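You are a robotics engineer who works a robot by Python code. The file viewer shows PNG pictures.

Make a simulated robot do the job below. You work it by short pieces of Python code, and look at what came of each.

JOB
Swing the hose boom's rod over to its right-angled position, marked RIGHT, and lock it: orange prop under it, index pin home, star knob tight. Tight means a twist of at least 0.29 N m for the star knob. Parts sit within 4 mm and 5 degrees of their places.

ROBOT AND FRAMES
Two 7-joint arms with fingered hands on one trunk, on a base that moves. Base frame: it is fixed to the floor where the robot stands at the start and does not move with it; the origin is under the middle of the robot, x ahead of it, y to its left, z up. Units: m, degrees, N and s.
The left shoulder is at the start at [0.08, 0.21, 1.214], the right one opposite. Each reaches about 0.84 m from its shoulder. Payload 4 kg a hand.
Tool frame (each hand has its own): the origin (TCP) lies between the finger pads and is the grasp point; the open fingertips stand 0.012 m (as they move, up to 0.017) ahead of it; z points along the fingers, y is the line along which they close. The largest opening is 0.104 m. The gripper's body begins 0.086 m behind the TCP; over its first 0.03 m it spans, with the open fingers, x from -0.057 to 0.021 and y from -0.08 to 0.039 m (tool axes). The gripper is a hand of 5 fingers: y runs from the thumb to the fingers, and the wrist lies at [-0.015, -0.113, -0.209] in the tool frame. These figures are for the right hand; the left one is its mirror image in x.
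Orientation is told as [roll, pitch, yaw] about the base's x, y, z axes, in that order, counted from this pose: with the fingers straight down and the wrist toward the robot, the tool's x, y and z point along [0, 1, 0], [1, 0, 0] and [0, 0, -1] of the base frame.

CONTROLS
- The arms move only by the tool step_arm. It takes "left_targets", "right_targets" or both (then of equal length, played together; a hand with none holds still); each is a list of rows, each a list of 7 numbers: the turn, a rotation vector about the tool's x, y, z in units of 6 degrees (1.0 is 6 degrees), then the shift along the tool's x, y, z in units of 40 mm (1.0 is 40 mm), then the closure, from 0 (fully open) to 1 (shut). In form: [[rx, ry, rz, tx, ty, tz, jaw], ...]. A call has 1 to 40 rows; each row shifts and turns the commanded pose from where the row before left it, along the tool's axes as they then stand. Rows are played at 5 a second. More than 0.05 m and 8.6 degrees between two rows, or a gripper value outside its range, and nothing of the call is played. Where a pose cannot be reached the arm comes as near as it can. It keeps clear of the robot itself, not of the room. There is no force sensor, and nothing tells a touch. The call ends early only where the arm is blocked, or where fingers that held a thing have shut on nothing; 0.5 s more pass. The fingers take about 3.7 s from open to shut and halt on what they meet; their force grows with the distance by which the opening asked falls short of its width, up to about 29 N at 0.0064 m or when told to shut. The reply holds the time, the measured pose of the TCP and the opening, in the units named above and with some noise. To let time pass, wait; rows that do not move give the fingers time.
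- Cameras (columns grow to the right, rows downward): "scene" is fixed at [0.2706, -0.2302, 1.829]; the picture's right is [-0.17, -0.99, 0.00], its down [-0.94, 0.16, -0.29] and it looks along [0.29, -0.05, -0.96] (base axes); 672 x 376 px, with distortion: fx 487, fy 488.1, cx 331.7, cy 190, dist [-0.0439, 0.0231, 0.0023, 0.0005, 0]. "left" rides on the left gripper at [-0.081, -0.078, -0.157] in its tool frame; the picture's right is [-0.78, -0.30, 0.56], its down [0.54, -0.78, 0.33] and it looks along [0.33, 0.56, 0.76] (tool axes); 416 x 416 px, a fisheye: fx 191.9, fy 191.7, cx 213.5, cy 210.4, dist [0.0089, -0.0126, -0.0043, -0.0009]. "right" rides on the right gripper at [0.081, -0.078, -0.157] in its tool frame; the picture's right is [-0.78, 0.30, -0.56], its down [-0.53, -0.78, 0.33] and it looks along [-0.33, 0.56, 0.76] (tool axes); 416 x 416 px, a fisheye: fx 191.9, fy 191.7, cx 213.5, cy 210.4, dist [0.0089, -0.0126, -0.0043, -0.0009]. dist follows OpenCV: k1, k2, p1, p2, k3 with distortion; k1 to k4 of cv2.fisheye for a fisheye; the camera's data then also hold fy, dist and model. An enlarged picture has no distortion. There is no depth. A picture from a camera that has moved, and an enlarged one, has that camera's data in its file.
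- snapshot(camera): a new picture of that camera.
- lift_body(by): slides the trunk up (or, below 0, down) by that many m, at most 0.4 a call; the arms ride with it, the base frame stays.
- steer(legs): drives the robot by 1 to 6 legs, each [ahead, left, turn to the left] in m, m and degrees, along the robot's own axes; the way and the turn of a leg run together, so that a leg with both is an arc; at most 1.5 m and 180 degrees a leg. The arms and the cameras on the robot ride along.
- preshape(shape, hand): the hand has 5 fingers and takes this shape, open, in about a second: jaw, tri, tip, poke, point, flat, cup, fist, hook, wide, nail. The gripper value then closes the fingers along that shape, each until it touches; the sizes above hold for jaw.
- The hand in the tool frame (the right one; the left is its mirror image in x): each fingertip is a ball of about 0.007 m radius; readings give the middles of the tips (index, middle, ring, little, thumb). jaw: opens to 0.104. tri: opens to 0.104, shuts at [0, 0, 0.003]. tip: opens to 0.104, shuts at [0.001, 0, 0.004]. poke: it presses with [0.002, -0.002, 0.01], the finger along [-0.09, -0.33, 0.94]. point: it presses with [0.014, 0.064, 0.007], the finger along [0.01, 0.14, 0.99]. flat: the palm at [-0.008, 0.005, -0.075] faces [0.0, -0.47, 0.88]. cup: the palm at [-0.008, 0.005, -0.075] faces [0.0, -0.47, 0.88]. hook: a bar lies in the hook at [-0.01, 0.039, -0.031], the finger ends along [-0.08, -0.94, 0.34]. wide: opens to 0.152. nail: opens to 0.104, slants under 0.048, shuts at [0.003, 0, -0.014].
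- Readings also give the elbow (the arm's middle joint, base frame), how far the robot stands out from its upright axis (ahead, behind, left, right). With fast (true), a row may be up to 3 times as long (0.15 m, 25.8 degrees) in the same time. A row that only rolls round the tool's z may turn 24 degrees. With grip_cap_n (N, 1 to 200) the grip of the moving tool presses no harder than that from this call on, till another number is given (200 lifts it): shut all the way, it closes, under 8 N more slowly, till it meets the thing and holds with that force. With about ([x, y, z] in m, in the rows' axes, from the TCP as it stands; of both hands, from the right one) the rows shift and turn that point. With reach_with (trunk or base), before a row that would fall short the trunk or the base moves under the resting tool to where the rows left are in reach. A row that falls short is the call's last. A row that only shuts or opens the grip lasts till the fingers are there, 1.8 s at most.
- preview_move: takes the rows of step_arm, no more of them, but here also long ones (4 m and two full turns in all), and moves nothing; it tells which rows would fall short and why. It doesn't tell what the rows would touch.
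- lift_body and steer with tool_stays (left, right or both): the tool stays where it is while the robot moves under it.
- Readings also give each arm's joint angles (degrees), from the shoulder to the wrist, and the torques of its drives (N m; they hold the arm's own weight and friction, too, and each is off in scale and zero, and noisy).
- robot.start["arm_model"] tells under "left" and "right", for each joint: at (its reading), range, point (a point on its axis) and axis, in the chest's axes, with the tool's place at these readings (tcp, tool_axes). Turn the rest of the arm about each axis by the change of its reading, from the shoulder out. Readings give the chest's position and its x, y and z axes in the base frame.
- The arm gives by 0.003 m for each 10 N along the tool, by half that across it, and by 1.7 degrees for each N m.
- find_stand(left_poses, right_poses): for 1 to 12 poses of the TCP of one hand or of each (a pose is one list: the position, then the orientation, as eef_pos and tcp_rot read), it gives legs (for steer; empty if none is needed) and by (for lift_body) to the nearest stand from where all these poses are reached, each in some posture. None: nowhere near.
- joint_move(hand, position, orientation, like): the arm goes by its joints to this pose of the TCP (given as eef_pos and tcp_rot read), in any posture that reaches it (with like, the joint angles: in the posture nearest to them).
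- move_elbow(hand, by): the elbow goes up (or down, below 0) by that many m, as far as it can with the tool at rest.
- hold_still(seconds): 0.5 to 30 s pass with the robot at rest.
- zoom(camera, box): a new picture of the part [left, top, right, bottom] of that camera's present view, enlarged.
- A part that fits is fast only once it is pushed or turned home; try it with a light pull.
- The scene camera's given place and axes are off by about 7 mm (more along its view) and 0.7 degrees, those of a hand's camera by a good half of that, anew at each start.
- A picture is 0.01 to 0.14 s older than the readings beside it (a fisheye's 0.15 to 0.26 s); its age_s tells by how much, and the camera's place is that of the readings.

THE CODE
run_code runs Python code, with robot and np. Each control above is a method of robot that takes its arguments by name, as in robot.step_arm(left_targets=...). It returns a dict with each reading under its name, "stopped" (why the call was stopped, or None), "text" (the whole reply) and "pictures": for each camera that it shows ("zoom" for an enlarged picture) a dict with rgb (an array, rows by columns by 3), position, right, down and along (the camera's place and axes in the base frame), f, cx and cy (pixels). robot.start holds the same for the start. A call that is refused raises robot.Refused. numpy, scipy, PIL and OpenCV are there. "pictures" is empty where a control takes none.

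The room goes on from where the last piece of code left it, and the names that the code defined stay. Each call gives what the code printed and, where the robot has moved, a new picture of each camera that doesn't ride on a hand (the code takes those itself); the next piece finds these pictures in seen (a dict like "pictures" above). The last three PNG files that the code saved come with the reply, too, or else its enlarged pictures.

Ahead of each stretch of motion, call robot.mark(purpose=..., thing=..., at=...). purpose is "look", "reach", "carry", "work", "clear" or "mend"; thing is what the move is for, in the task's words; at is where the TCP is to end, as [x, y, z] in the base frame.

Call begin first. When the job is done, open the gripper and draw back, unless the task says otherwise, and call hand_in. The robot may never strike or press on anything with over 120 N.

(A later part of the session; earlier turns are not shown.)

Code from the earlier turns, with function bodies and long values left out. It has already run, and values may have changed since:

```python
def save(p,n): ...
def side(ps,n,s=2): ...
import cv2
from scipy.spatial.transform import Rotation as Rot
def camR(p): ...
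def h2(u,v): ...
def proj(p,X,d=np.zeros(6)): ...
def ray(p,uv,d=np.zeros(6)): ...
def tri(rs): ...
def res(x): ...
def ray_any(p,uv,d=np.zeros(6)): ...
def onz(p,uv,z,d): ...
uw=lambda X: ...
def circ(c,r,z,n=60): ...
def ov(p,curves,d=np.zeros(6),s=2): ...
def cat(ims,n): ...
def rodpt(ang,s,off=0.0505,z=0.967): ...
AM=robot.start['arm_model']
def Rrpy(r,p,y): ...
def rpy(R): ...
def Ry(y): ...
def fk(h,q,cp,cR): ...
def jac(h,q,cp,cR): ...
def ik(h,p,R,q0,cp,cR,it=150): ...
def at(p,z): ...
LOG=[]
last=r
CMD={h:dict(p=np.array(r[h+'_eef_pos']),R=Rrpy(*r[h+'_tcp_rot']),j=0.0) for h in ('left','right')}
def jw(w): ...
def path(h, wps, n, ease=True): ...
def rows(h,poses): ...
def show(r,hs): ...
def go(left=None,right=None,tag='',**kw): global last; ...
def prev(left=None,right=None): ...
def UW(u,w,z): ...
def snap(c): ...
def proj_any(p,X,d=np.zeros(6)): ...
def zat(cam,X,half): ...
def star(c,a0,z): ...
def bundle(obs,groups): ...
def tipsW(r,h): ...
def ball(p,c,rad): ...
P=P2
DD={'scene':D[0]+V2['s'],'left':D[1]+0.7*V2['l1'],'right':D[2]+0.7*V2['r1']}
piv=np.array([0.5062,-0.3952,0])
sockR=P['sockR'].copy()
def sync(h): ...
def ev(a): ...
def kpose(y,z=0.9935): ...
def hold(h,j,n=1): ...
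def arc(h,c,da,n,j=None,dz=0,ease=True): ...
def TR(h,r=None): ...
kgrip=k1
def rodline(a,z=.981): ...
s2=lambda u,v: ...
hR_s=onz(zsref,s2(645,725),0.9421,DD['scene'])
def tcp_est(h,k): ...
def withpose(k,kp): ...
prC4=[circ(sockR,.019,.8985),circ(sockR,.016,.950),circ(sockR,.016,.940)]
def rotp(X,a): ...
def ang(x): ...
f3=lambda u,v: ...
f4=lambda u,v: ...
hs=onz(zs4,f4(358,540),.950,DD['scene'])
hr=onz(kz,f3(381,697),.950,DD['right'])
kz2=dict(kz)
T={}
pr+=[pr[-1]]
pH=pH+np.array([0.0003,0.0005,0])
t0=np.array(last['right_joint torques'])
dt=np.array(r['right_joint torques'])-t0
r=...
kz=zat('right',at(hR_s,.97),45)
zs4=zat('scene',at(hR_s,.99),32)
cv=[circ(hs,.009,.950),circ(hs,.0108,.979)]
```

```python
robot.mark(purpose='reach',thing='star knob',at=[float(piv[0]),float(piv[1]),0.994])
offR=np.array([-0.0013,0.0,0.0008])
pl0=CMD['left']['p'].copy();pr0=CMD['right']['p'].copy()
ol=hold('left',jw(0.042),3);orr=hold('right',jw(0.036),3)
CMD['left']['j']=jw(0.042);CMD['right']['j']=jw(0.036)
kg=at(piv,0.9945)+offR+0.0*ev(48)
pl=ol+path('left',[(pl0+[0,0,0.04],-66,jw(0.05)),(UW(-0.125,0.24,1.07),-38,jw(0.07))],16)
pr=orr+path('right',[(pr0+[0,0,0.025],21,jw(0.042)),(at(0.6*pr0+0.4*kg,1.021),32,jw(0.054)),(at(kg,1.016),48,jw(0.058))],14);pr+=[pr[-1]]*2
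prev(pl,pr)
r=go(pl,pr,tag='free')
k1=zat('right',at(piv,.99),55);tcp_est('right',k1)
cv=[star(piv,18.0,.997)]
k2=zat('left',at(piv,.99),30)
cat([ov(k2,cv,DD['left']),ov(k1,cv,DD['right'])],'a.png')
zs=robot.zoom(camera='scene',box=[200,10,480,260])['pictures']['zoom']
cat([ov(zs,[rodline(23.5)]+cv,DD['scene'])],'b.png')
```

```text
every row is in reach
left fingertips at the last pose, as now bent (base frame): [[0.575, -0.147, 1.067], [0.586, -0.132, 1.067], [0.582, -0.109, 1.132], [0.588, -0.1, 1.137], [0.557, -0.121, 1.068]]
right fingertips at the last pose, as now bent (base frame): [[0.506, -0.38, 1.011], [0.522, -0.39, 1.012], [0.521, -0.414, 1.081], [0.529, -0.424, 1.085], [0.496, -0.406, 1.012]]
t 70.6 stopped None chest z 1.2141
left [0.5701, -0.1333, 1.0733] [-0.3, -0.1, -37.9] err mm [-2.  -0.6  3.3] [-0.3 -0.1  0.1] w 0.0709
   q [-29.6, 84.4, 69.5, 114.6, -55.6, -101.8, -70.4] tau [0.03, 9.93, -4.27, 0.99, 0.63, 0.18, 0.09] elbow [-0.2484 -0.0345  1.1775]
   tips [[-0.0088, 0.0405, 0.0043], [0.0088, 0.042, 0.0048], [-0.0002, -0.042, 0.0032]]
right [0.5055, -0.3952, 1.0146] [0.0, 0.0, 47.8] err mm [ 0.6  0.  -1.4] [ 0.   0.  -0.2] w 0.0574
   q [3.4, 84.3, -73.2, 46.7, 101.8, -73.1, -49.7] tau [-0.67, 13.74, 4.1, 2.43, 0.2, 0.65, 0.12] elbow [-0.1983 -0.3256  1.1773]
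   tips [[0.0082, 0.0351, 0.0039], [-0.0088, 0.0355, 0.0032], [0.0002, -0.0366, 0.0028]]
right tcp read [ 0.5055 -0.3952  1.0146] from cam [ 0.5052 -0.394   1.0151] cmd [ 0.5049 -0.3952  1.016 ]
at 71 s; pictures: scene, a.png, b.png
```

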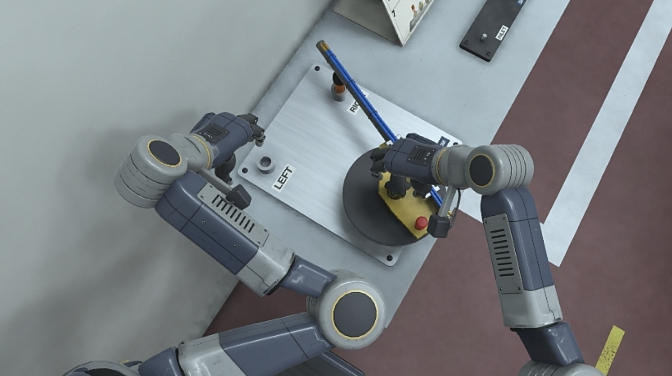

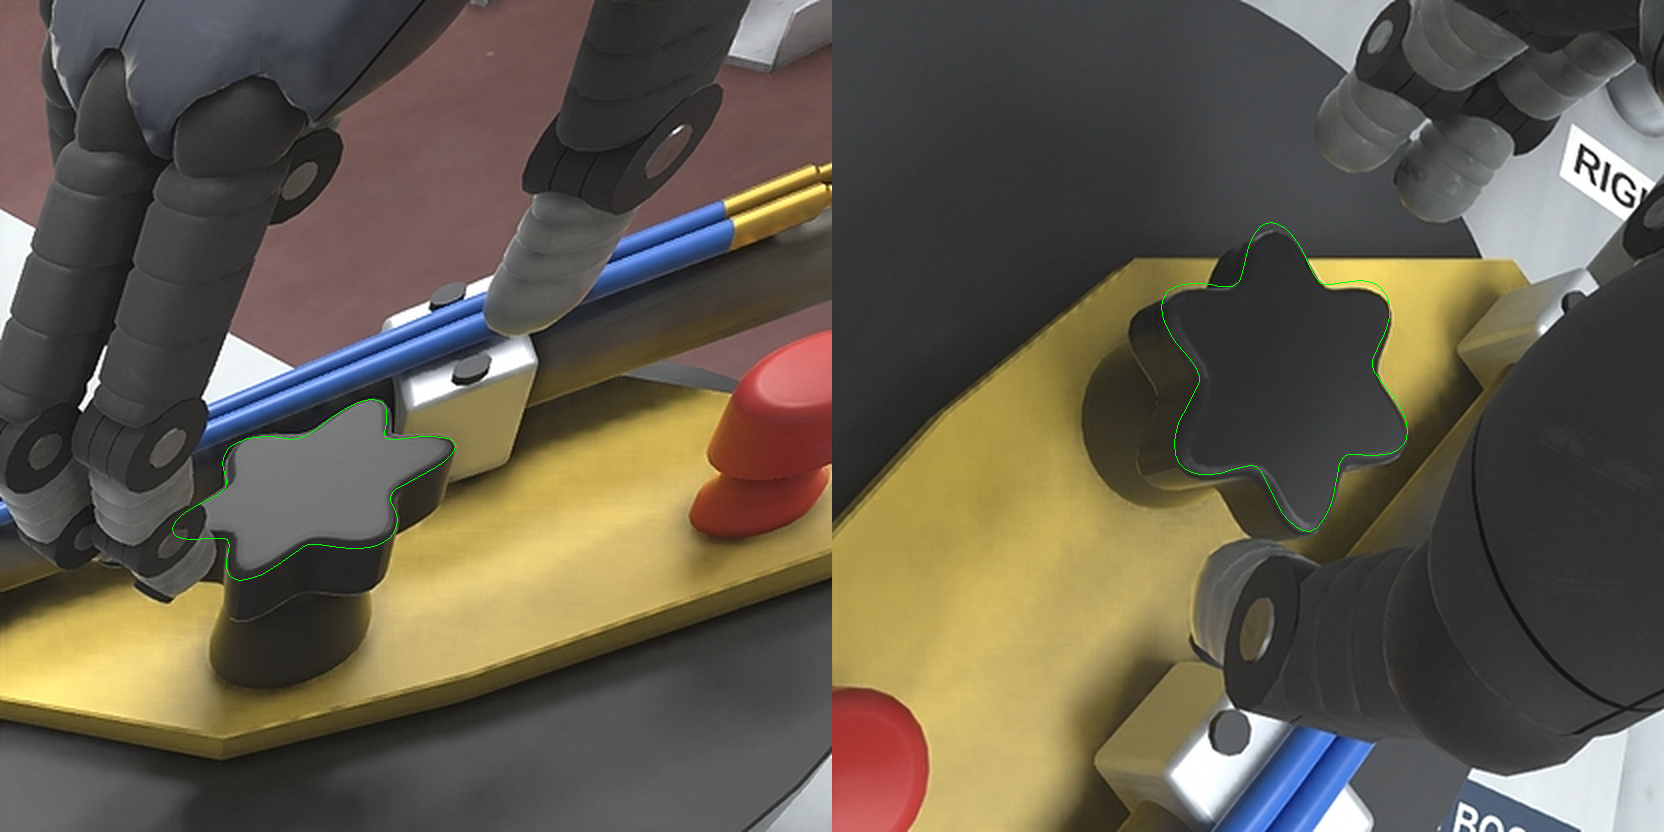

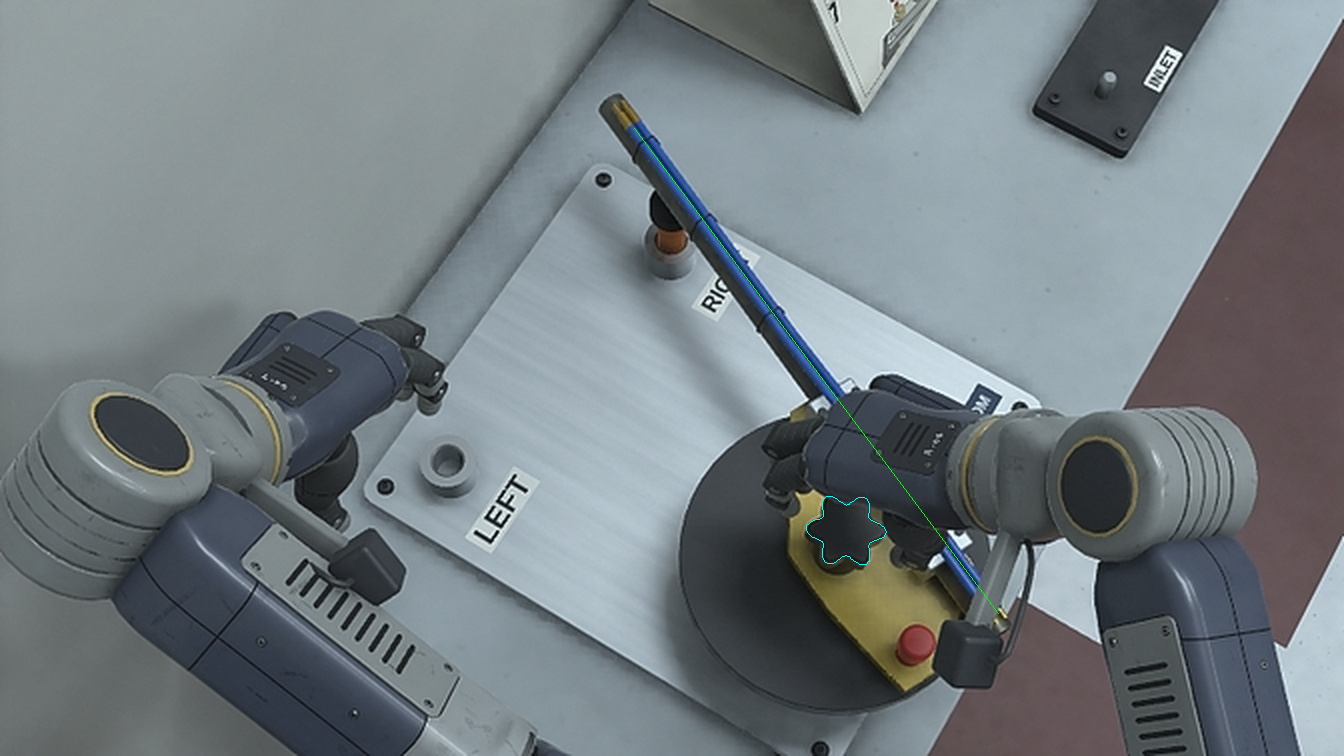

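```python
kg=at(CMD['right']['p']+np.array([0.0006,-0.0009,0]),0.9952)
pr=path('right',[(kg,48,jw(0.054))],4)+[(kg,Ry(48),1.0)]*6
r=go(right=pr,tag='knobgrip2',grip_cap_n=200)
if r['right_width']>0.0365: r=go(right=hold('right',1.0,2),tag='knobgrip2')
ka=zat('right',at(piv,.99),55)
robot.mark(purpose='work',thing='star knob',at=[float(x) for x in kg])
prev(right=arc('right',kg,-150,30))
r=go(right=arc('right',kg,-110,18),tag='tight110')
kb=zat('right',at(piv,.99),55)
cat([ov(ka,[star(piv,18.0,.997)],DD['right']),ov(kb,[star(piv,18.0-110,.997)],DD['right'])],'a.png')
```

```text
t 74.0 stopped None chest z 1.214
right [0.5066, -0.3952, 0.9934] [0.2, 0.0, 48.0] err mm [ 1.1  0.9 -1.8] [ 0.2  0.  -0. ] w 0.0319
   q [3.1, 81.9, -73.3, 46.2, 100.7, -71.6, -51.2] tau [1.61, 14.13, 3.76, 1.53, 0.15, 0.33, 0.04] elbow [-0.1986 -0.3269  1.1638]
   tips [[0.0084, 0.025, 0.0038], [-0.0092, 0.0254, 0.0042], [0.0, -0.0226, 0.0026]]
right hand would fall short: row 28, 29 (row 28: the arm would meet the other arm; short by 0.0 m and 4.0 degrees; the last pose is in reach with the trunk moved by -0.1 m; with reach_with the robot looks for a place from which the rows are in reach)
right fingertips at the last pose, as now bent (base frame): [[0.509, -0.422, 0.99], [0.492, -0.418, 0.99], [0.483, -0.385, 1.059], [0.471, -0.382, 1.064], [0.511, -0.373, 0.992]]
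t 77.9 stopped None chest z 1.2141
right [0.5086, -0.3977, 0.9935] [0.2, -0.3, -62.0] err mm [ 3.1 -1.6 -1.7] [ 0.2 -0.3  0. ] w 0.0319
   q [-8.6, 91.2, -94.3, 61.6, 55.5, -87.8, 93.1] tau [-1.17, 13.36, 4.12, 1.07, -0.3, -0.78, 0.02] elbow [-0.1943 -0.264   1.223 ]
   tips [[0.009, 0.0248, 0.0039], [-0.0086, 0.0253, 0.0045], [0.0015, -0.0228, 0.0021]]
at 78 s; pictures: scene, a.png
```

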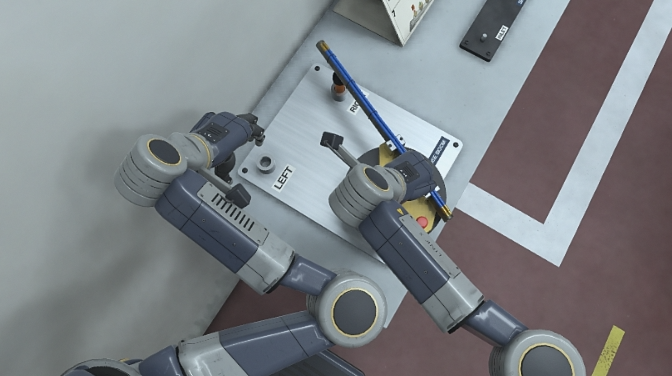

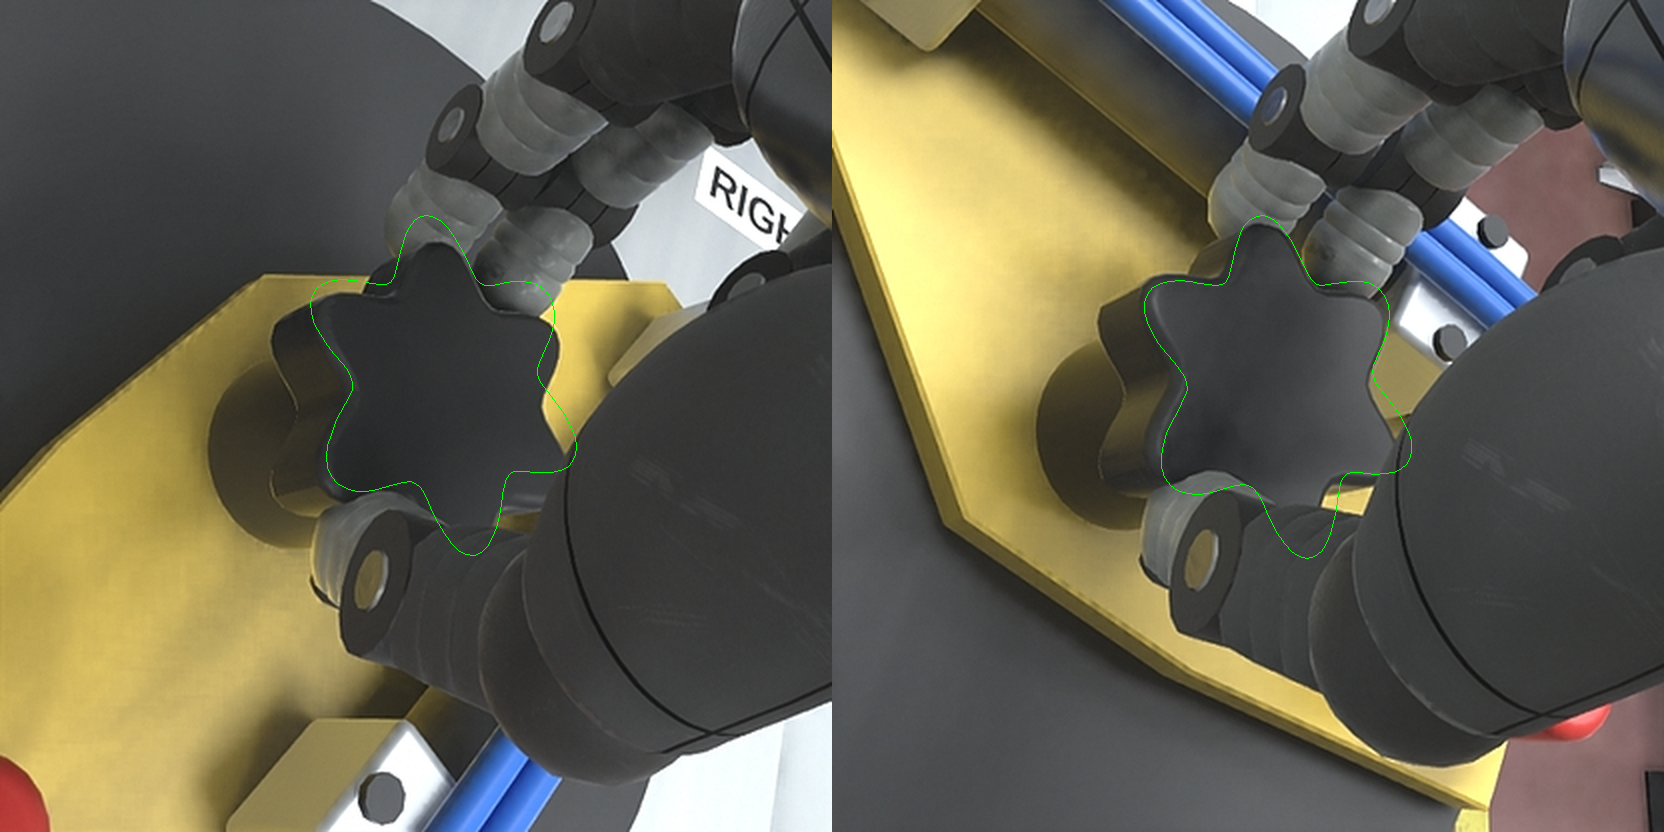

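```python
def frames(h,r):
    q=r[h+'_joint angles'];cp=np.array(r['chest position']);cR=np.array(r['chest axes']).T
    m=AM[h];R=np.eye(3);t=np.zeros(3);pts=[];ax=[];Rs=[]
    for i in range(7):
        p=R@np.array(m['point'][i])+t;a=R@np.array(m['axis'][i]);a/=np.linalg.norm(a)
        pts.append(cR@p+cp);ax.append(cR@a)
        Q=Rot.from_rotvec(a*np.radians(q[i]-m['at'][i])).as_matrix();R=Q@R;t=Q@(t-p)+p;Rs.append(cR@R)
    return np.array(pts),np.array(ax),Rs,cR@(R@np.array(m['tcp'])+t)+cp
def regr(h,r):
    pts,ax,Rs,p=frames(h,r);g=np.array([0,0,9.81]);Y=np.zeros((7,35))
    for j in range(7):
        for i in range(j,7):
            Y[j,4*i]=ax[j]@np.cross(pts[i]-pts[j],g)
            for k in range(3): Y[j,4*i+1+k]=ax[j]@np.cross(Rs[i][:,k],g)
        Y[j,28+j]=1
    return Y
sig=np.array([.25,.35,.3,.3,.06,.06,.03])
free=[robot.start]+[x for t,x in LOG if t in('free','swing4','swing25','propgrip','propin','propseat','swing50','swing51')]
A=np.vstack([regr('right',x)/sig[:,None] for x in free]);b=np.hstack([np.array(x['right_joint torques'])/sig for x in free])
pm=np.r_[np.tile([0.8,0,0,0],7),np.zeros(7)];ps=np.r_[np.tile([0.7,.08,.08,.08],7),sig]
th=np.linalg.lstsq(np.vstack([A,np.diag(1/ps)]),np.r_[b,pm/ps],rcond=None)[0]
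print('res std',((A@th-b).reshape(-1,7)*sig).std(0))
def wrench(r):
    pts,ax,Rs,p=frames('right',r);J=np.hstack([np.cross(ax,p-pts),ax])/sig[:,None]
    e=np.array(r['right_joint torques'])-regr('right',r)@th
    Aw=np.vstack([J,np.diag(1/np.array([20,20,20,.15,.15,2.]))]);C=np.linalg.inv(Aw.T@Aw)
    return C@J.T@(e/sig),np.sqrt(np.diag(C)),e
for t,x in LOG:
    if t.startswith(('knob','loosen','tight','pin')):
        w,sd,e=wrench(x);print(t,np.round(w,2),'+-',round(sd[5],2),np.round(e,2))
```

```text
res std [0.2429 0.2518 0.2579 0.3356 0.0449 0.0531 0.0355]
knobgrip [0.27 0.85 0.67 0.   0.03 0.03] +- 0.08 [-0.59 -0.14  0.93  0.11  0.04  0.13 -0.03]
loosen15 [ 2.23  1.01 -0.15  0.02 -0.04  0.08] +- 0.08 [-0.8  -0.11  0.84  0.39 -0.06  0.64  0.05]
loosen120 [ 0.87  4.36  2.28 -0.29  0.11  0.02] +- 0.09 [-2.94  0.75  1.43  1.66  0.79  0.1   0.07]
pingrip [-0.64  0.31 -0.04 -0.06 -0.02  0.  ] +- 0.08 [-0.01 -0.08 -0.2   0.4  -0.   -0.12 -0.03]
pinpull [-0.52  0.27  1.04 -0.05  0.06 -0.02] +- 0.08 [-0.17  0.42  0.33  0.04  0.05 -0.08  0.02]
pinin [-0.05  0.53  0.34 -0.06  0.07  0.02] +- 0.08 [-0.45  0.01  0.23  0.08  0.07 -0.06 -0.01]
pinhome [ 0.53  1.7  -0.89 -0.27  0.12 -0.2 ] +- 0.08 [-1.11 -0.43 -0.02  0.41 -0.01 -0.12  0.09]
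knobgrip2 [-1.68 -1.99  0.57  0.18 -0.12  0.  ] +- 0.09 [ 1.6  -0.05 -0.   -0.23 -0.15 -0.18 -0.02]
tight110 [-4.51  2.85  2.43 -0.25 -0.02 -0.19] +- 0.08 [-1.17 -0.29  0.62  1.19  0.43 -0.75 -0.04]
at 78 s; pictures: none, as the robot has not moved
```

```python
def knob_rel(k):
    # lobe angle of the knob's top face, from edges in the right camera
    g=cv2.GaussianBlur(cv2.cvtColor(k['rgb'],cv2.COLOR_RGB2GRAY).astype(float),(0,0),1.0);g=np.log(g+5)
    G=np.minimum(np.hypot(cv2.Sobel(g,cv2.CV_64F,1,0),cv2.Sobel(g,cv2.CV_64F,0,1)),0.6);G=cv2.GaussianBlur(G,(0,0),1.0)
    from scipy.ndimage import map_coordinates
    from scipy.optimize import minimize
    y=last['right_tcp_rot'][2]
    def sc(x):
        q=proj(k,star(piv+[x[0]/1000,x[1]/1000,0],y+30+x[2],.997),DD['right']);return -map_coordinates(G,[q[:,1],q[:,0]],order=1).mean()
    best=min(((sc((a,b,c)),(a,b,c)) for a in np.arange(-4,4.1,.8) for b in np.arange(-4,4.1,.8) for c in range(-10,30,3)))
    return minimize(sc,best[1],method='Nelder-Mead').x
print('lag before',knob_rel(kb))
kg=kg+np.array([0.001,-0.0007,-0.0004])
pr=path('right',[(kg,-77,1.0)],5)
r=go(right=pr,tag='tight125')
w,sd,e=wrench(r);print(np.round(w,2),np.round(e,2))
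kc=zat('right',at(piv,.99),55);print('lag',knob_rel(kc))
cat([ov(kb,[]),ov(kc,[star(piv,18.0-125,.997)],DD['right'])],'a.png')
```

```text
lag before [ 1.163   0.4998 -6.7787]
t 79.2 stopped None chest z 1.2138
right [0.5104, -0.3984, 0.9927] [0.1, -0.4, -76.9] err mm [ 3.9 -1.6 -2.1] [ 0.1 -0.4  0.1] w 0.0314
   q [-15.0, 90.3, -93.3, 52.0, 55.5, -95.7, 101.8] tau [-1.54, 14.13, 3.73, 0.72, -0.45, -0.7, 0.03] elbow [-0.2033 -0.2307  1.2187]
   tips [[0.009, 0.0248, 0.0039], [-0.0076, 0.0246, 0.004], [0.0017, -0.024, 0.0025]]
[-2.73  2.95  2.28 -0.25  0.02 -0.14] [-1.54 -0.07  0.87  0.75  0.27 -0.52 -0.03]
lag [ 0.9936 -0.     -7.0838]
at 79 s; pictures: scene, a.png
```

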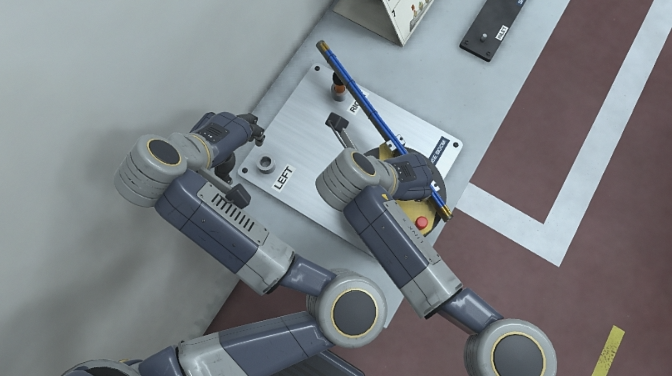

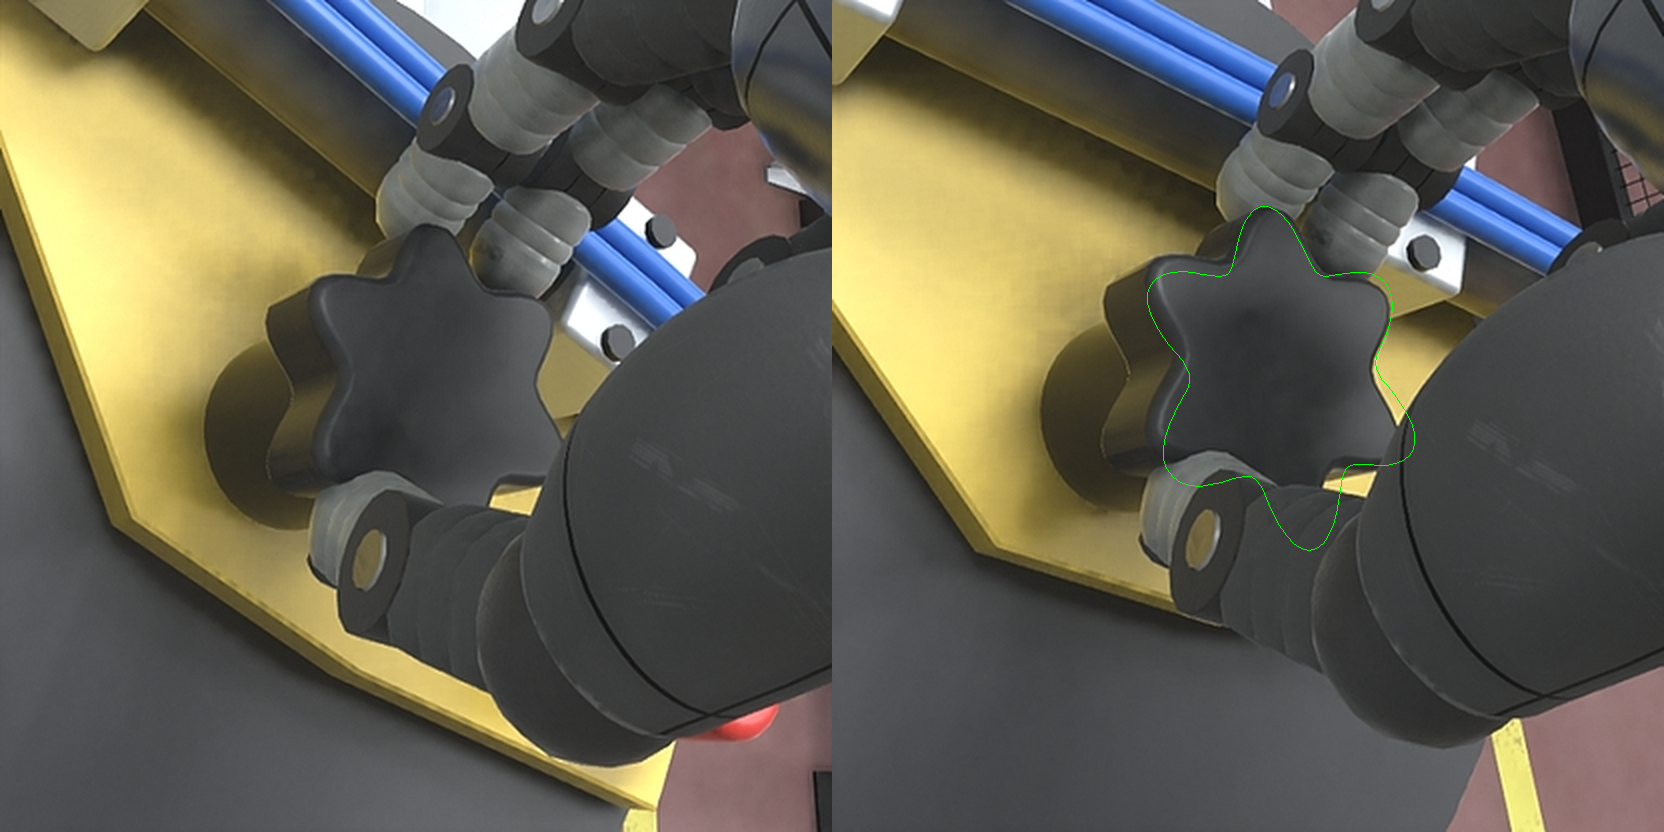

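```python
kg=kg+np.array([0.0007,-0.0007,-0.0004])
pr=path('right',[(kg,-93,1.0)],5)
prev(right=pr)
r=go(right=pr,tag='tight141')
w,sd,e=wrench(r);print(np.round(w,2),np.round(e,2))
kd=zat('right',at(piv,.99),55);x=knob_rel(kd);print('lag',x)
k2=zat('left',at(piv,.97),30)
cat([ov(k2,[]),ov(kd,[star(piv+[x[0]/1000,x[1]/1000,0],-93+30+x[2],.997)],DD['right'])],'a.png')
```

```text
every row is in reach
right fingertips at the last pose, as now bent (base frame): [[0.516, -0.422, 0.989], [0.5, -0.421, 0.989], [0.483, -0.391, 1.059], [0.471, -0.39, 1.064], [0.511, -0.374, 0.991]]
t 81.2 stopped None chest z 1.2138
right [0.5091, -0.3973, 0.9918] [0.1, -0.4, -92.9] err mm [ 1.9  0.2 -2.6] [ 0.1 -0.4  0.1] w 0.0317
   q [-25.2, 98.5, -119.7, 38.0, 84.1, -93.1, 112.6] tau [-1.97, 14.9, 2.68, -2.82, -0.39, -0.9, 0.11] elbow [-0.2199 -0.1829  1.27  ]
   tips [[0.0091, 0.0233, 0.0043], [-0.0076, 0.0246, 0.004], [0.0, -0.0228, 0.0025]]
[-1.54  3.38  2.46 -0.24  0.15 -0.28] [-1.96 -0.16  1.41 -0.61  0.31 -0.56  0.05]
lag [ 1.94    0.9604 -3.2554]
at 81 s; pictures: scene, a.png
```

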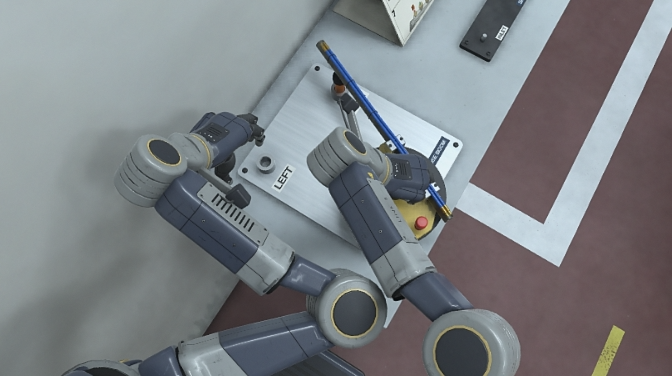

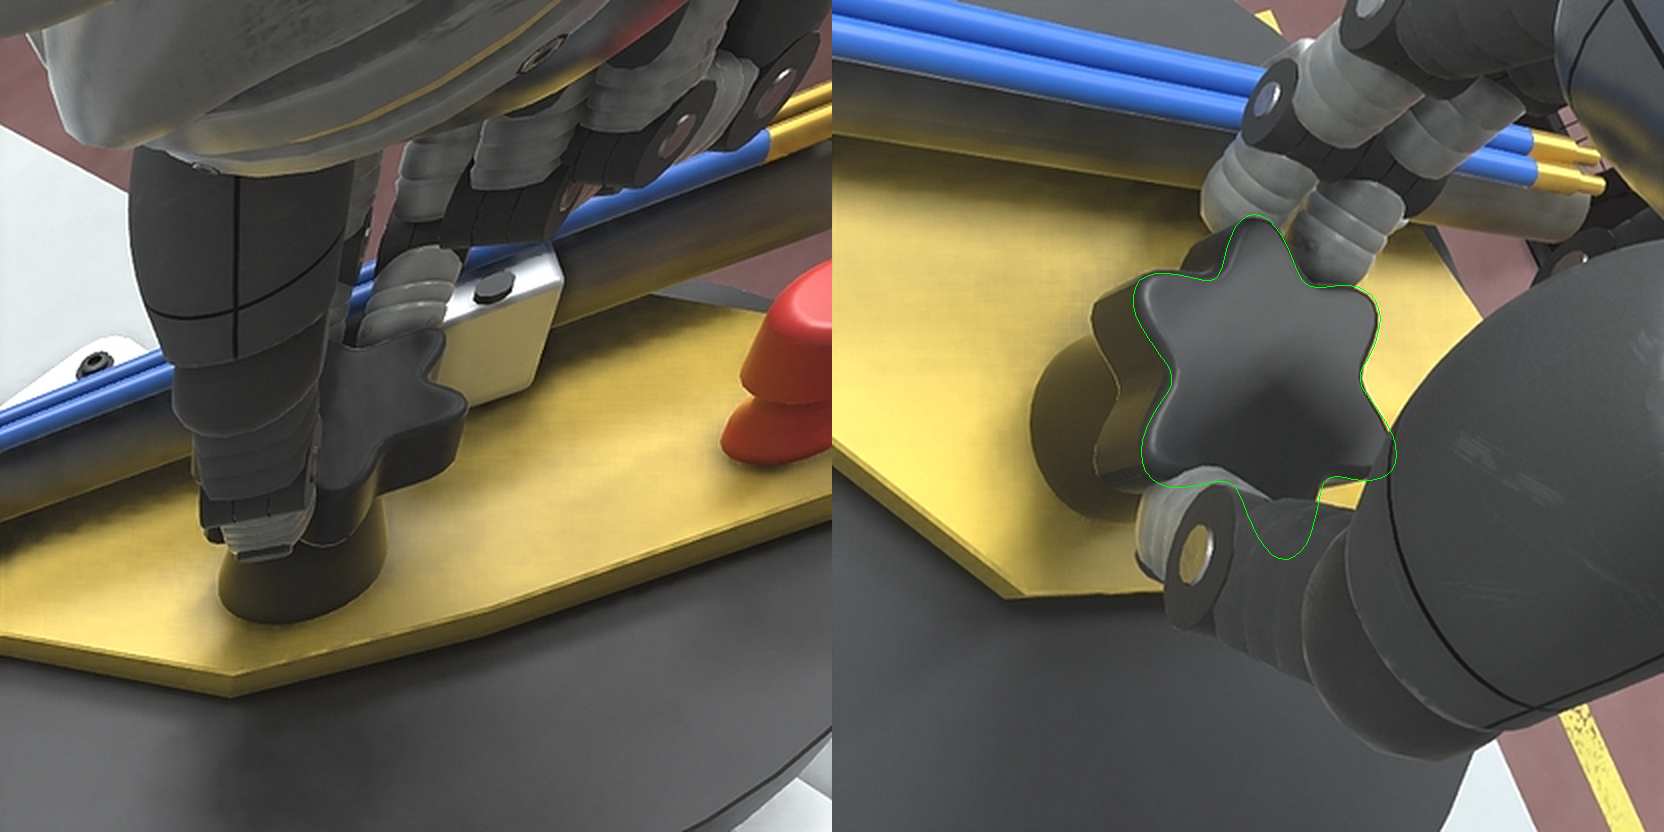

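```python
robot.mark(purpose='work',thing='star knob',at=[0.5062,-0.3952,0.994])
Cc=np.array([0.506,-0.3966,0.9952]);y0=-93+x[2]+120
p0=CMD['right']['p'].copy()
op=hold('right',jw(0.058),2);CMD['right']['j']=jw(0.058)
kg=Cc+0.0005*ev(y0)
pr=op+path('right',[(Cc+[0,0,0.014],-86,jw(0.06)),(Cc+[0,0,0.018],-35,jw(0.06)),(kg+[0,0,0.013],y0-4,jw(0.058)),(kg,y0,jw(0.054))],21)
print(np.abs(np.array(rows('right',pr))).max(0))
prev(right=pr)
r=go(right=pr+[pr[-1]],tag='free')
w,sd,e=wrench(r);print(np.round(w,2),np.round(e,2))
ke=zat('right',at(piv,.99),55);x=knob_rel(ke);print('lag',x)
k2=zat('left',at(piv,.97),30)
cat([ov(k2,[]),ov(ke,[star(piv+[x[0]/1000,x[1]/1000,0],y0+30+x[2],.997)],DD['right'])],'a.png')
```

```text
[0.     0.     1.4385 0.0123 0.0087 0.1621 0.4808]
every row is in reach
right fingertips at the last pose, as now bent (base frame): [[0.526, -0.378, 0.99], [0.533, -0.392, 0.99], [0.513, -0.42, 1.06], [0.517, -0.432, 1.065], [0.486, -0.405, 0.992]]
t 87.3 stopped None chest z 1.2141
right [0.5072, -0.3957, 0.9943] [0.1, -0.1, 23.7] err mm [ 0.7  0.7 -0.9] [ 0.1 -0.1 -0. ] w 0.0537
   q [9.5, 92.5, -96.3, 61.9, 105.2, -49.6, -16.7] tau [0.11, 13.09, 4.65, -0.77, 0.04, 0.72, 0.02] elbow [-0.2003 -0.36    1.2303]
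   tips [[0.0093, 0.0343, 0.0044], [-0.0087, 0.0339, 0.0048], [0.0004, -0.0352, 0.0027]]
[-0.14 -0.42 -0.14  0.11  0.05  0.11] [ 0.11 -0.33  0.08 -0.43  0.05 -0.11 -0.04]
lag [-1.2973 -1.3895  0.0283]
at 87 s; pictures: scene, a.png
```

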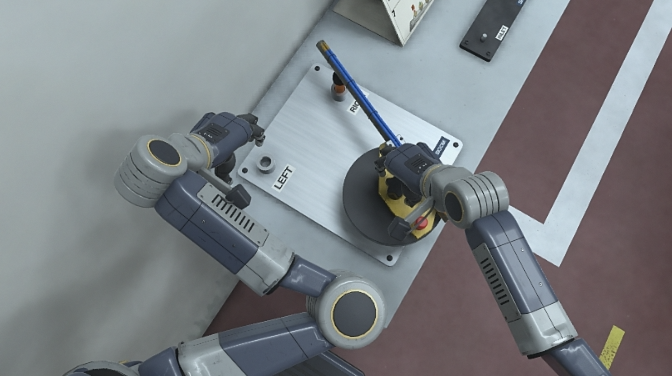

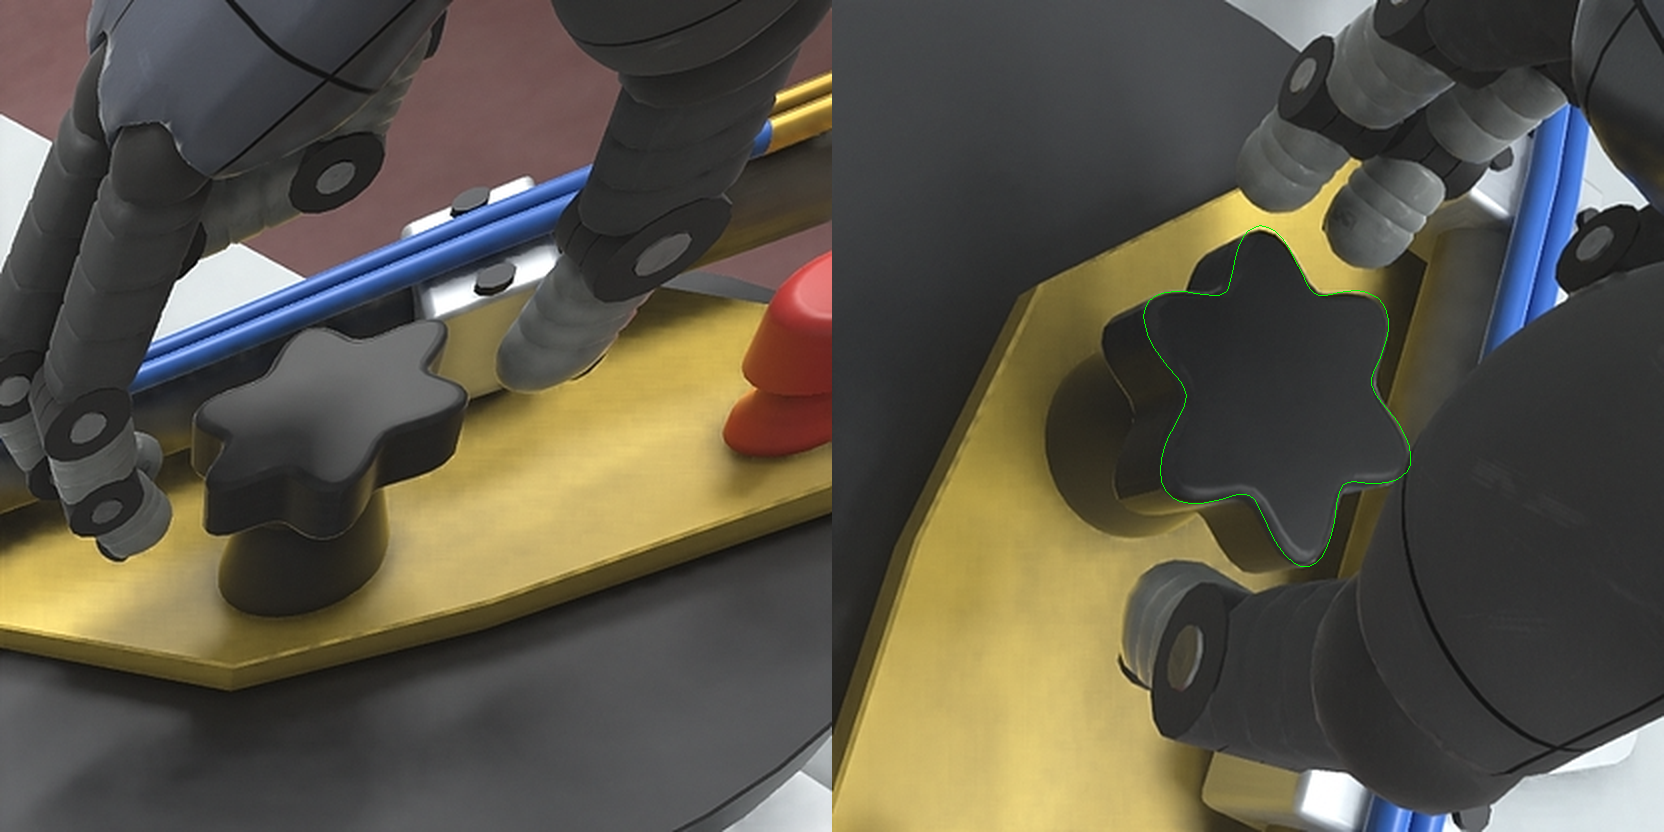

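```python
kg=kg-0.0015*ev(y0)
r=go(right=[(kg,Ry(y0),1.0)]*8,tag='knobgrip3')
w,sd,e=wrench(r);print(np.round(w,2),np.round(e,2))
ke=zat('right',at(piv,.99),55);x=knob_rel(ke);print('lag',x)
r=go(right=arc('right',kg,-15,4),tag='tight3a')
w,sd,e=wrench(r);print(np.round(w,2),np.round(e,2))
kf=zat('right',at(piv,.99),55);x=knob_rel(kf);print('lag',x)
cat([ov(ke,[]),ov(kf,[star(piv+[x[0]/1000,x[1]/1000,0],y0-15+30+x[2],.997)],DD['right'])],'a.png')
```

```text
t 89.4 stopped None chest z 1.2137
right [0.5074, -0.3949, 0.9939] [0.1, -0.1, 23.8] err mm [ 2.3  2.1 -1.3] [ 0.1 -0.1  0.1] w 0.033
   q [9.7, 92.4, -96.2, 62.1, 105.2, -49.5, -16.8] tau [1.43, 12.59, 4.21, -0.6, -0.04, 0.31, 0.03] elbow [-0.2017 -0.3598  1.2289]
   tips [[0.009, 0.0251, 0.0036], [-0.0096, 0.0263, 0.0038], [-0.0014, -0.0229, 0.001]]
[-2.59 -1.74 -0.29  0.22 -0.06  0.09] [ 1.42 -0.81 -0.37 -0.28 -0.03 -0.52 -0.03]
lag [-2.2279 -1.1011 -0.2563]
t 90.7 stopped None chest z 1.214
right [0.5086, -0.3944, 0.9945] [0.1, -0.1, 9.4] err mm [ 3.5  2.6 -0.7] [ 0.1 -0.1  0.7] w 0.0318
   q [9.4, 97.7, -103.7, 68.6, 96.2, -43.3, 9.9] tau [2.24, 13.3, 3.57, -2.42, -0.33, -0.06, 0.12] elbow [-0.2033 -0.3596  1.259 ]
   tips [[0.0095, 0.0245, 0.0037], [-0.0096, 0.0263, 0.0038], [-0.0043, -0.0233, 0.0019]]
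[-3.67 -3.18  0.94  0.12  0.11 -0.15] [ 2.23  0.25 -1.04 -1.35 -0.16 -0.94  0.06]
lag [-1.5655 -0.      4.7602]
at 91 s; pictures: scene, a.png
```

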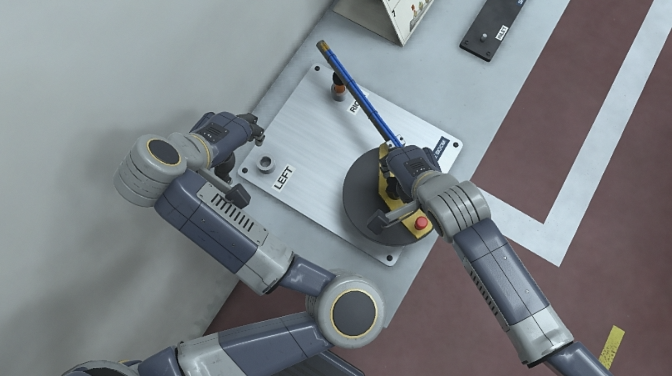

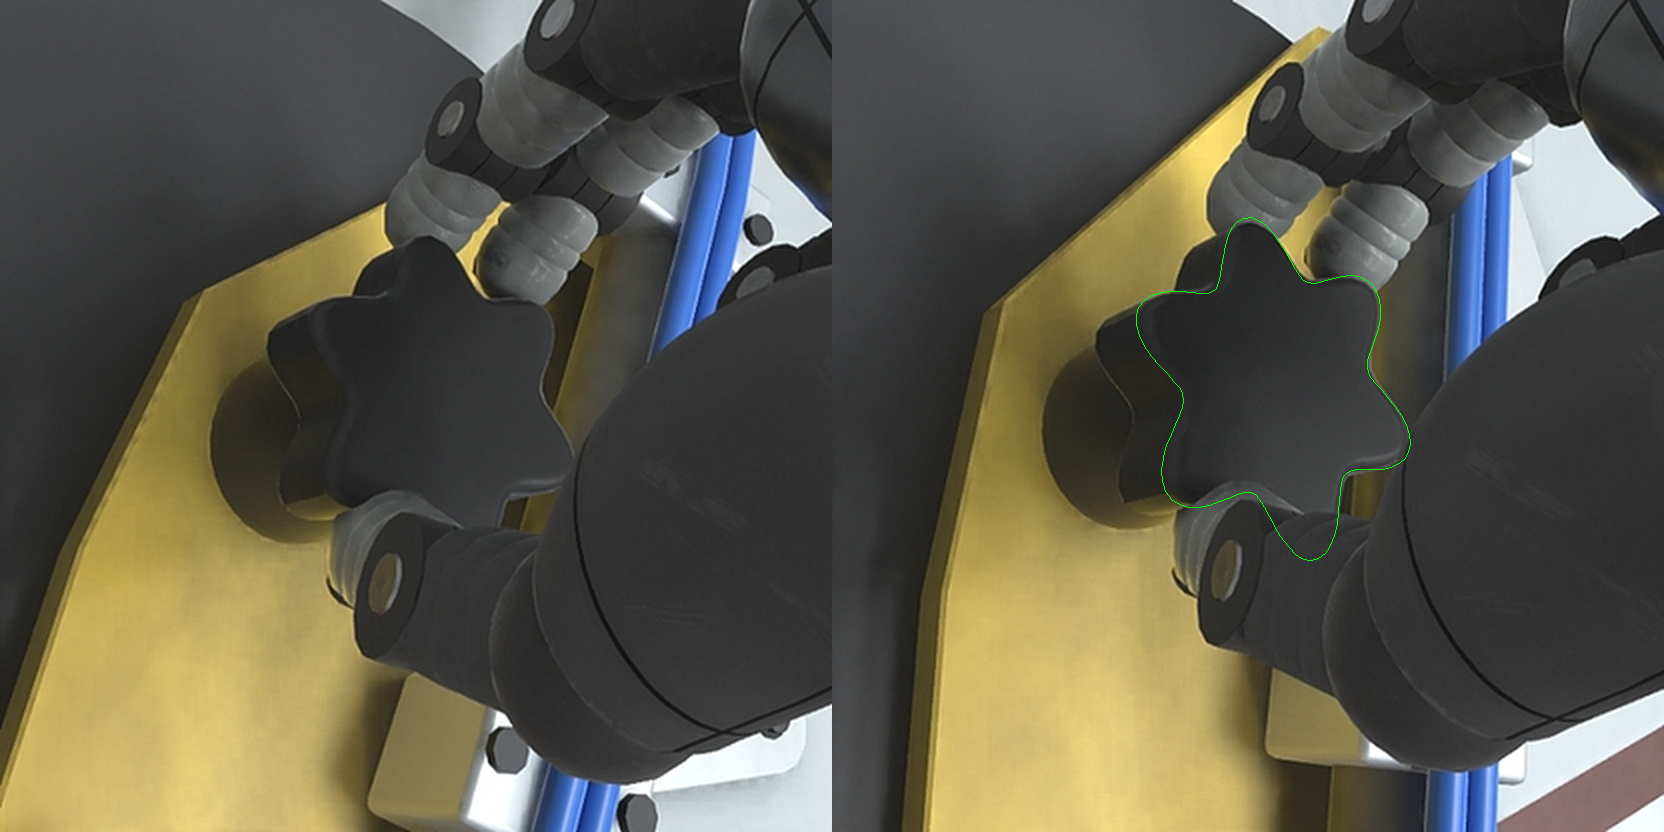

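```python
kg=kg+np.array([0.0015,0.001,0])
r=go(right=path('right',[(kg,y0-37,1.0)],5),tag='tight3b')
w,sd,e=wrench(r);print(np.round(w,2),np.round(e,2))
kgk=zat('right',at(piv,.99),55);x=knob_rel(kgk);print('lag',x,'knob',r['right_tcp_rot'][2]+x[2]-y0)
k2=zat('left',at(piv,.97),30)
cat([ov(k2,[]),ov(kgk,[star(piv+[x[0]/1000,x[1]/1000,0],r['right_tcp_rot'][2]+30+x[2],.997)],DD['right'])],'a.png')
```

```text
t 92.2 stopped None chest z 1.2139
right [0.5085, -0.3932, 0.9928] [0.3, -0.4, -11.7] err mm [ 1.9  2.8 -2.4] [ 0.3 -0.4  1.6] w 0.0317
   q [4.9, 104.0, -112.0, 73.3, 82.1, -44.7, 48.6] tau [2.09, 13.08, 4.15, -3.78, -0.24, -0.16, 0.54] elbow [-0.2098 -0.3329  1.2942]
   tips [[0.0091, 0.0239, 0.0037], [-0.009, 0.0269, 0.0036], [-0.0056, -0.022, 0.0016]]
[-1.41 -2.26  1.51  0.17  0.14 -0.63] [ 2.08  0.21 -0.06 -1.94  0.12 -0.77  0.48]
lag [-0.6888  0.3851 10.0228] knob -25.421796118958785
at 92 s; pictures: scene, a.png
```

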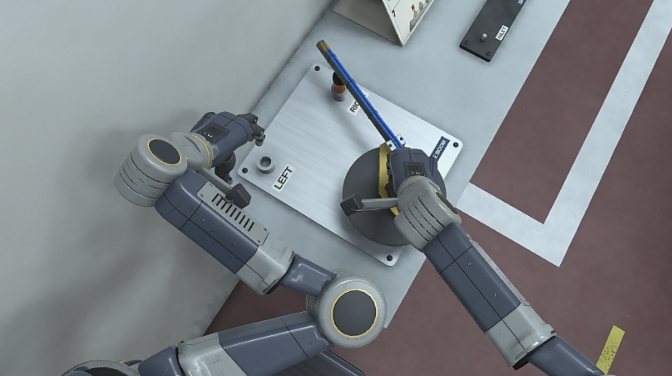

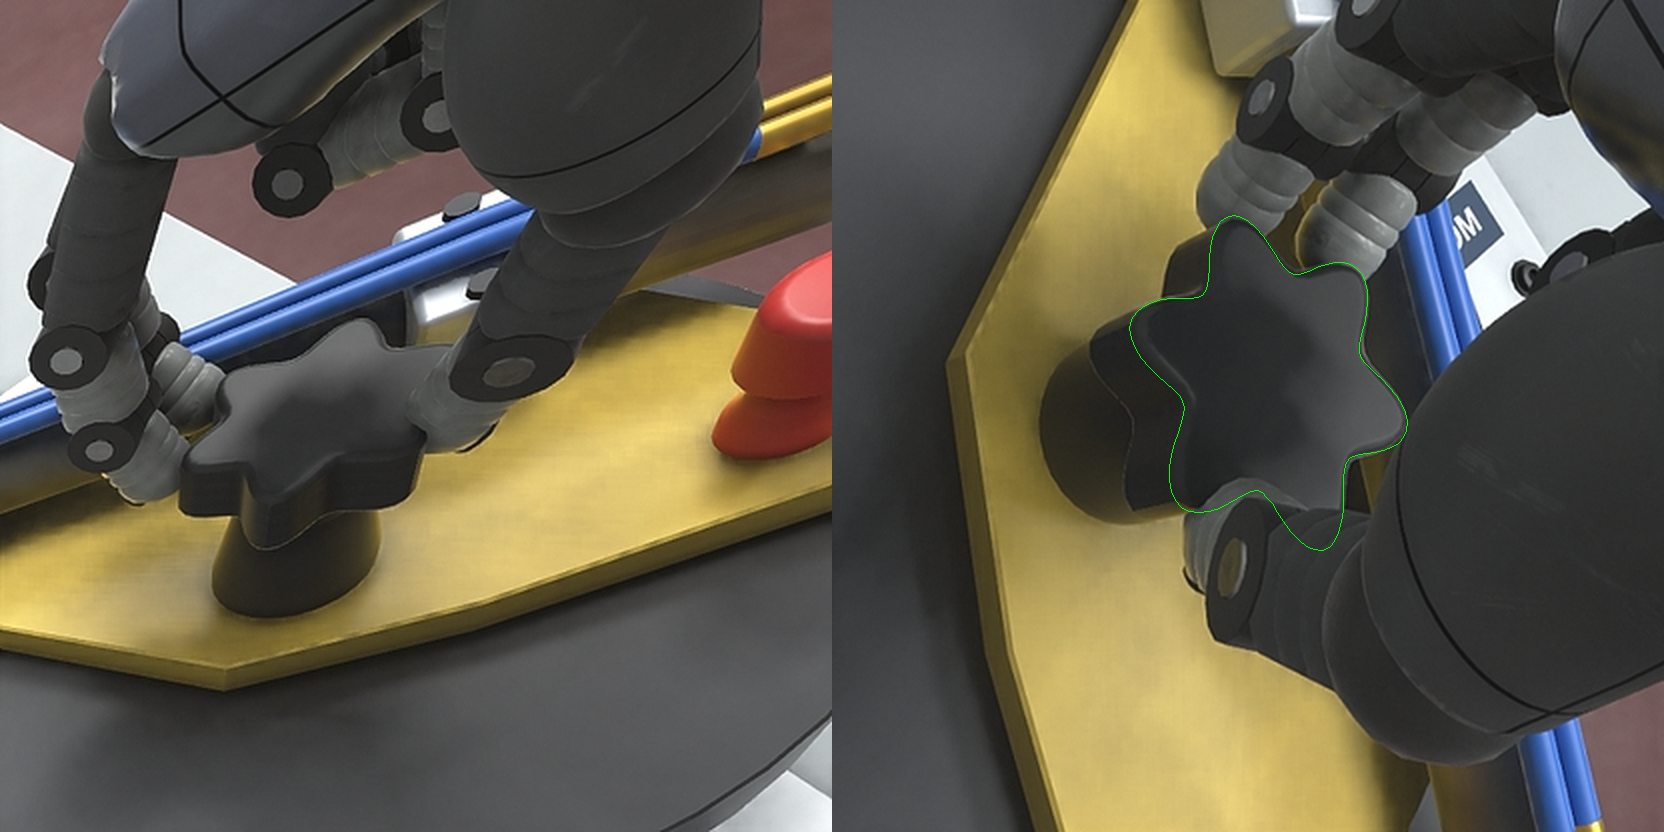

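```python
kn_end=r['right_tcp_rot'][2]+30+x[2]
pe=UW(-0.12,-0.17,1.10)
robot.mark(purpose='clear',thing='star knob',at=[float(v) for v in pe])
p0=CMD['right']['p'].copy();ye=y0-37
op=hold('right',jw(0.056),3);CMD['right']['j']=jw(0.056)
r=go(right=op,tag='rel')
pr=path('right',[(p0+[0,0,0.04],ye,jw(0.062)),(pe,-25,0.0)],13);pr+=[pr[-1]]
pl=[(CMD['left']['p'],CMD['left']['R'],float(j)) for j in np.linspace(CMD['left']['j'],0,15)[1:]]
assert r['right_width']>0.05
r=go(pl,pr,tag='free')
zs=zat('scene',at(piv,.97)+[-.03,0,0],40)
cv=[star(piv,kn_end,.997),circ(hs,.009,.950),circ(hs,.0108,.979),rotp(P['D'],-50),rotp(P['E'],-50)]
cat([ov(zs,cv,DD['scene'])],'a.png')
zs=zat('scene',at(sockR,.93),32)
cat([ov(zs,prC4+[rodline(23.5)],DD['scene'])],'b.png')
k2=zat('left',at(sockR,.93),28);k1=zat('right',at(hs,.96),35)
cat([ov(k2,prC4,DD['left']),ov(k1,cv[1:3],DD['right'])],'c.png')
```

```text
t 94.1 stopped None chest z 1.214
right [0.5064, -0.394, 0.9957] [0.2, -0.2, -13.2] err mm [-0.2  2.   0.5] [ 0.2 -0.2  0.1] w 0.0559
   q [4.6, 104.3, -112.3, 73.2, 81.8, -45.5, 50.3] tau [0.0, 12.7, 4.35, -2.89, -0.53, 0.58, 0.06] elbow [-0.2067 -0.3301  1.296 ]
   tips [[0.0097, 0.035, 0.0043], [-0.0091, 0.035, 0.0036], [-0.0007, -0.0357, 0.0033]]
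t 97.9 stopped None chest z 1.2155
left [0.571, -0.1329, 1.0735] [-0.3, -0.1, -37.9] err mm [-1.1 -0.2  3.5] [-0.3 -0.1  0.1] w 0.1041
   q [-29.3, 84.2, 69.8, 114.3, -55.3, -101.7, -70.5] tau [0.0, 9.99, -4.22, 1.06, 0.71, 0.24, 0.03] elbow [-0.2457 -0.0312  1.1797]
   tips [[-0.0094, 0.0593, 0.0027], [0.0087, 0.0586, 0.0039], [-0.0002, -0.0598, 0.0018]]
right [0.3037, -0.4423, 1.098] [0.0, -0.2, -25.2] err mm [ 0.1  0.4 -2. ] [ 0.  -0.2 -0.2] w 0.1016
   q [43.2, 101.8, -75.2, 114.1, 75.3, -78.2, 58.8] tau [-0.46, 8.1, 4.13, -2.31, -0.67, 0.48, 0.06] elbow [-0.2921 -0.508   1.2685]
   tips [[0.0089, 0.0584, 0.0028], [-0.0093, 0.0585, 0.0042], [0.0002, -0.0598, 0.0024]]
at 98 s; pictures: scene, a.png, b.png, c.png
```

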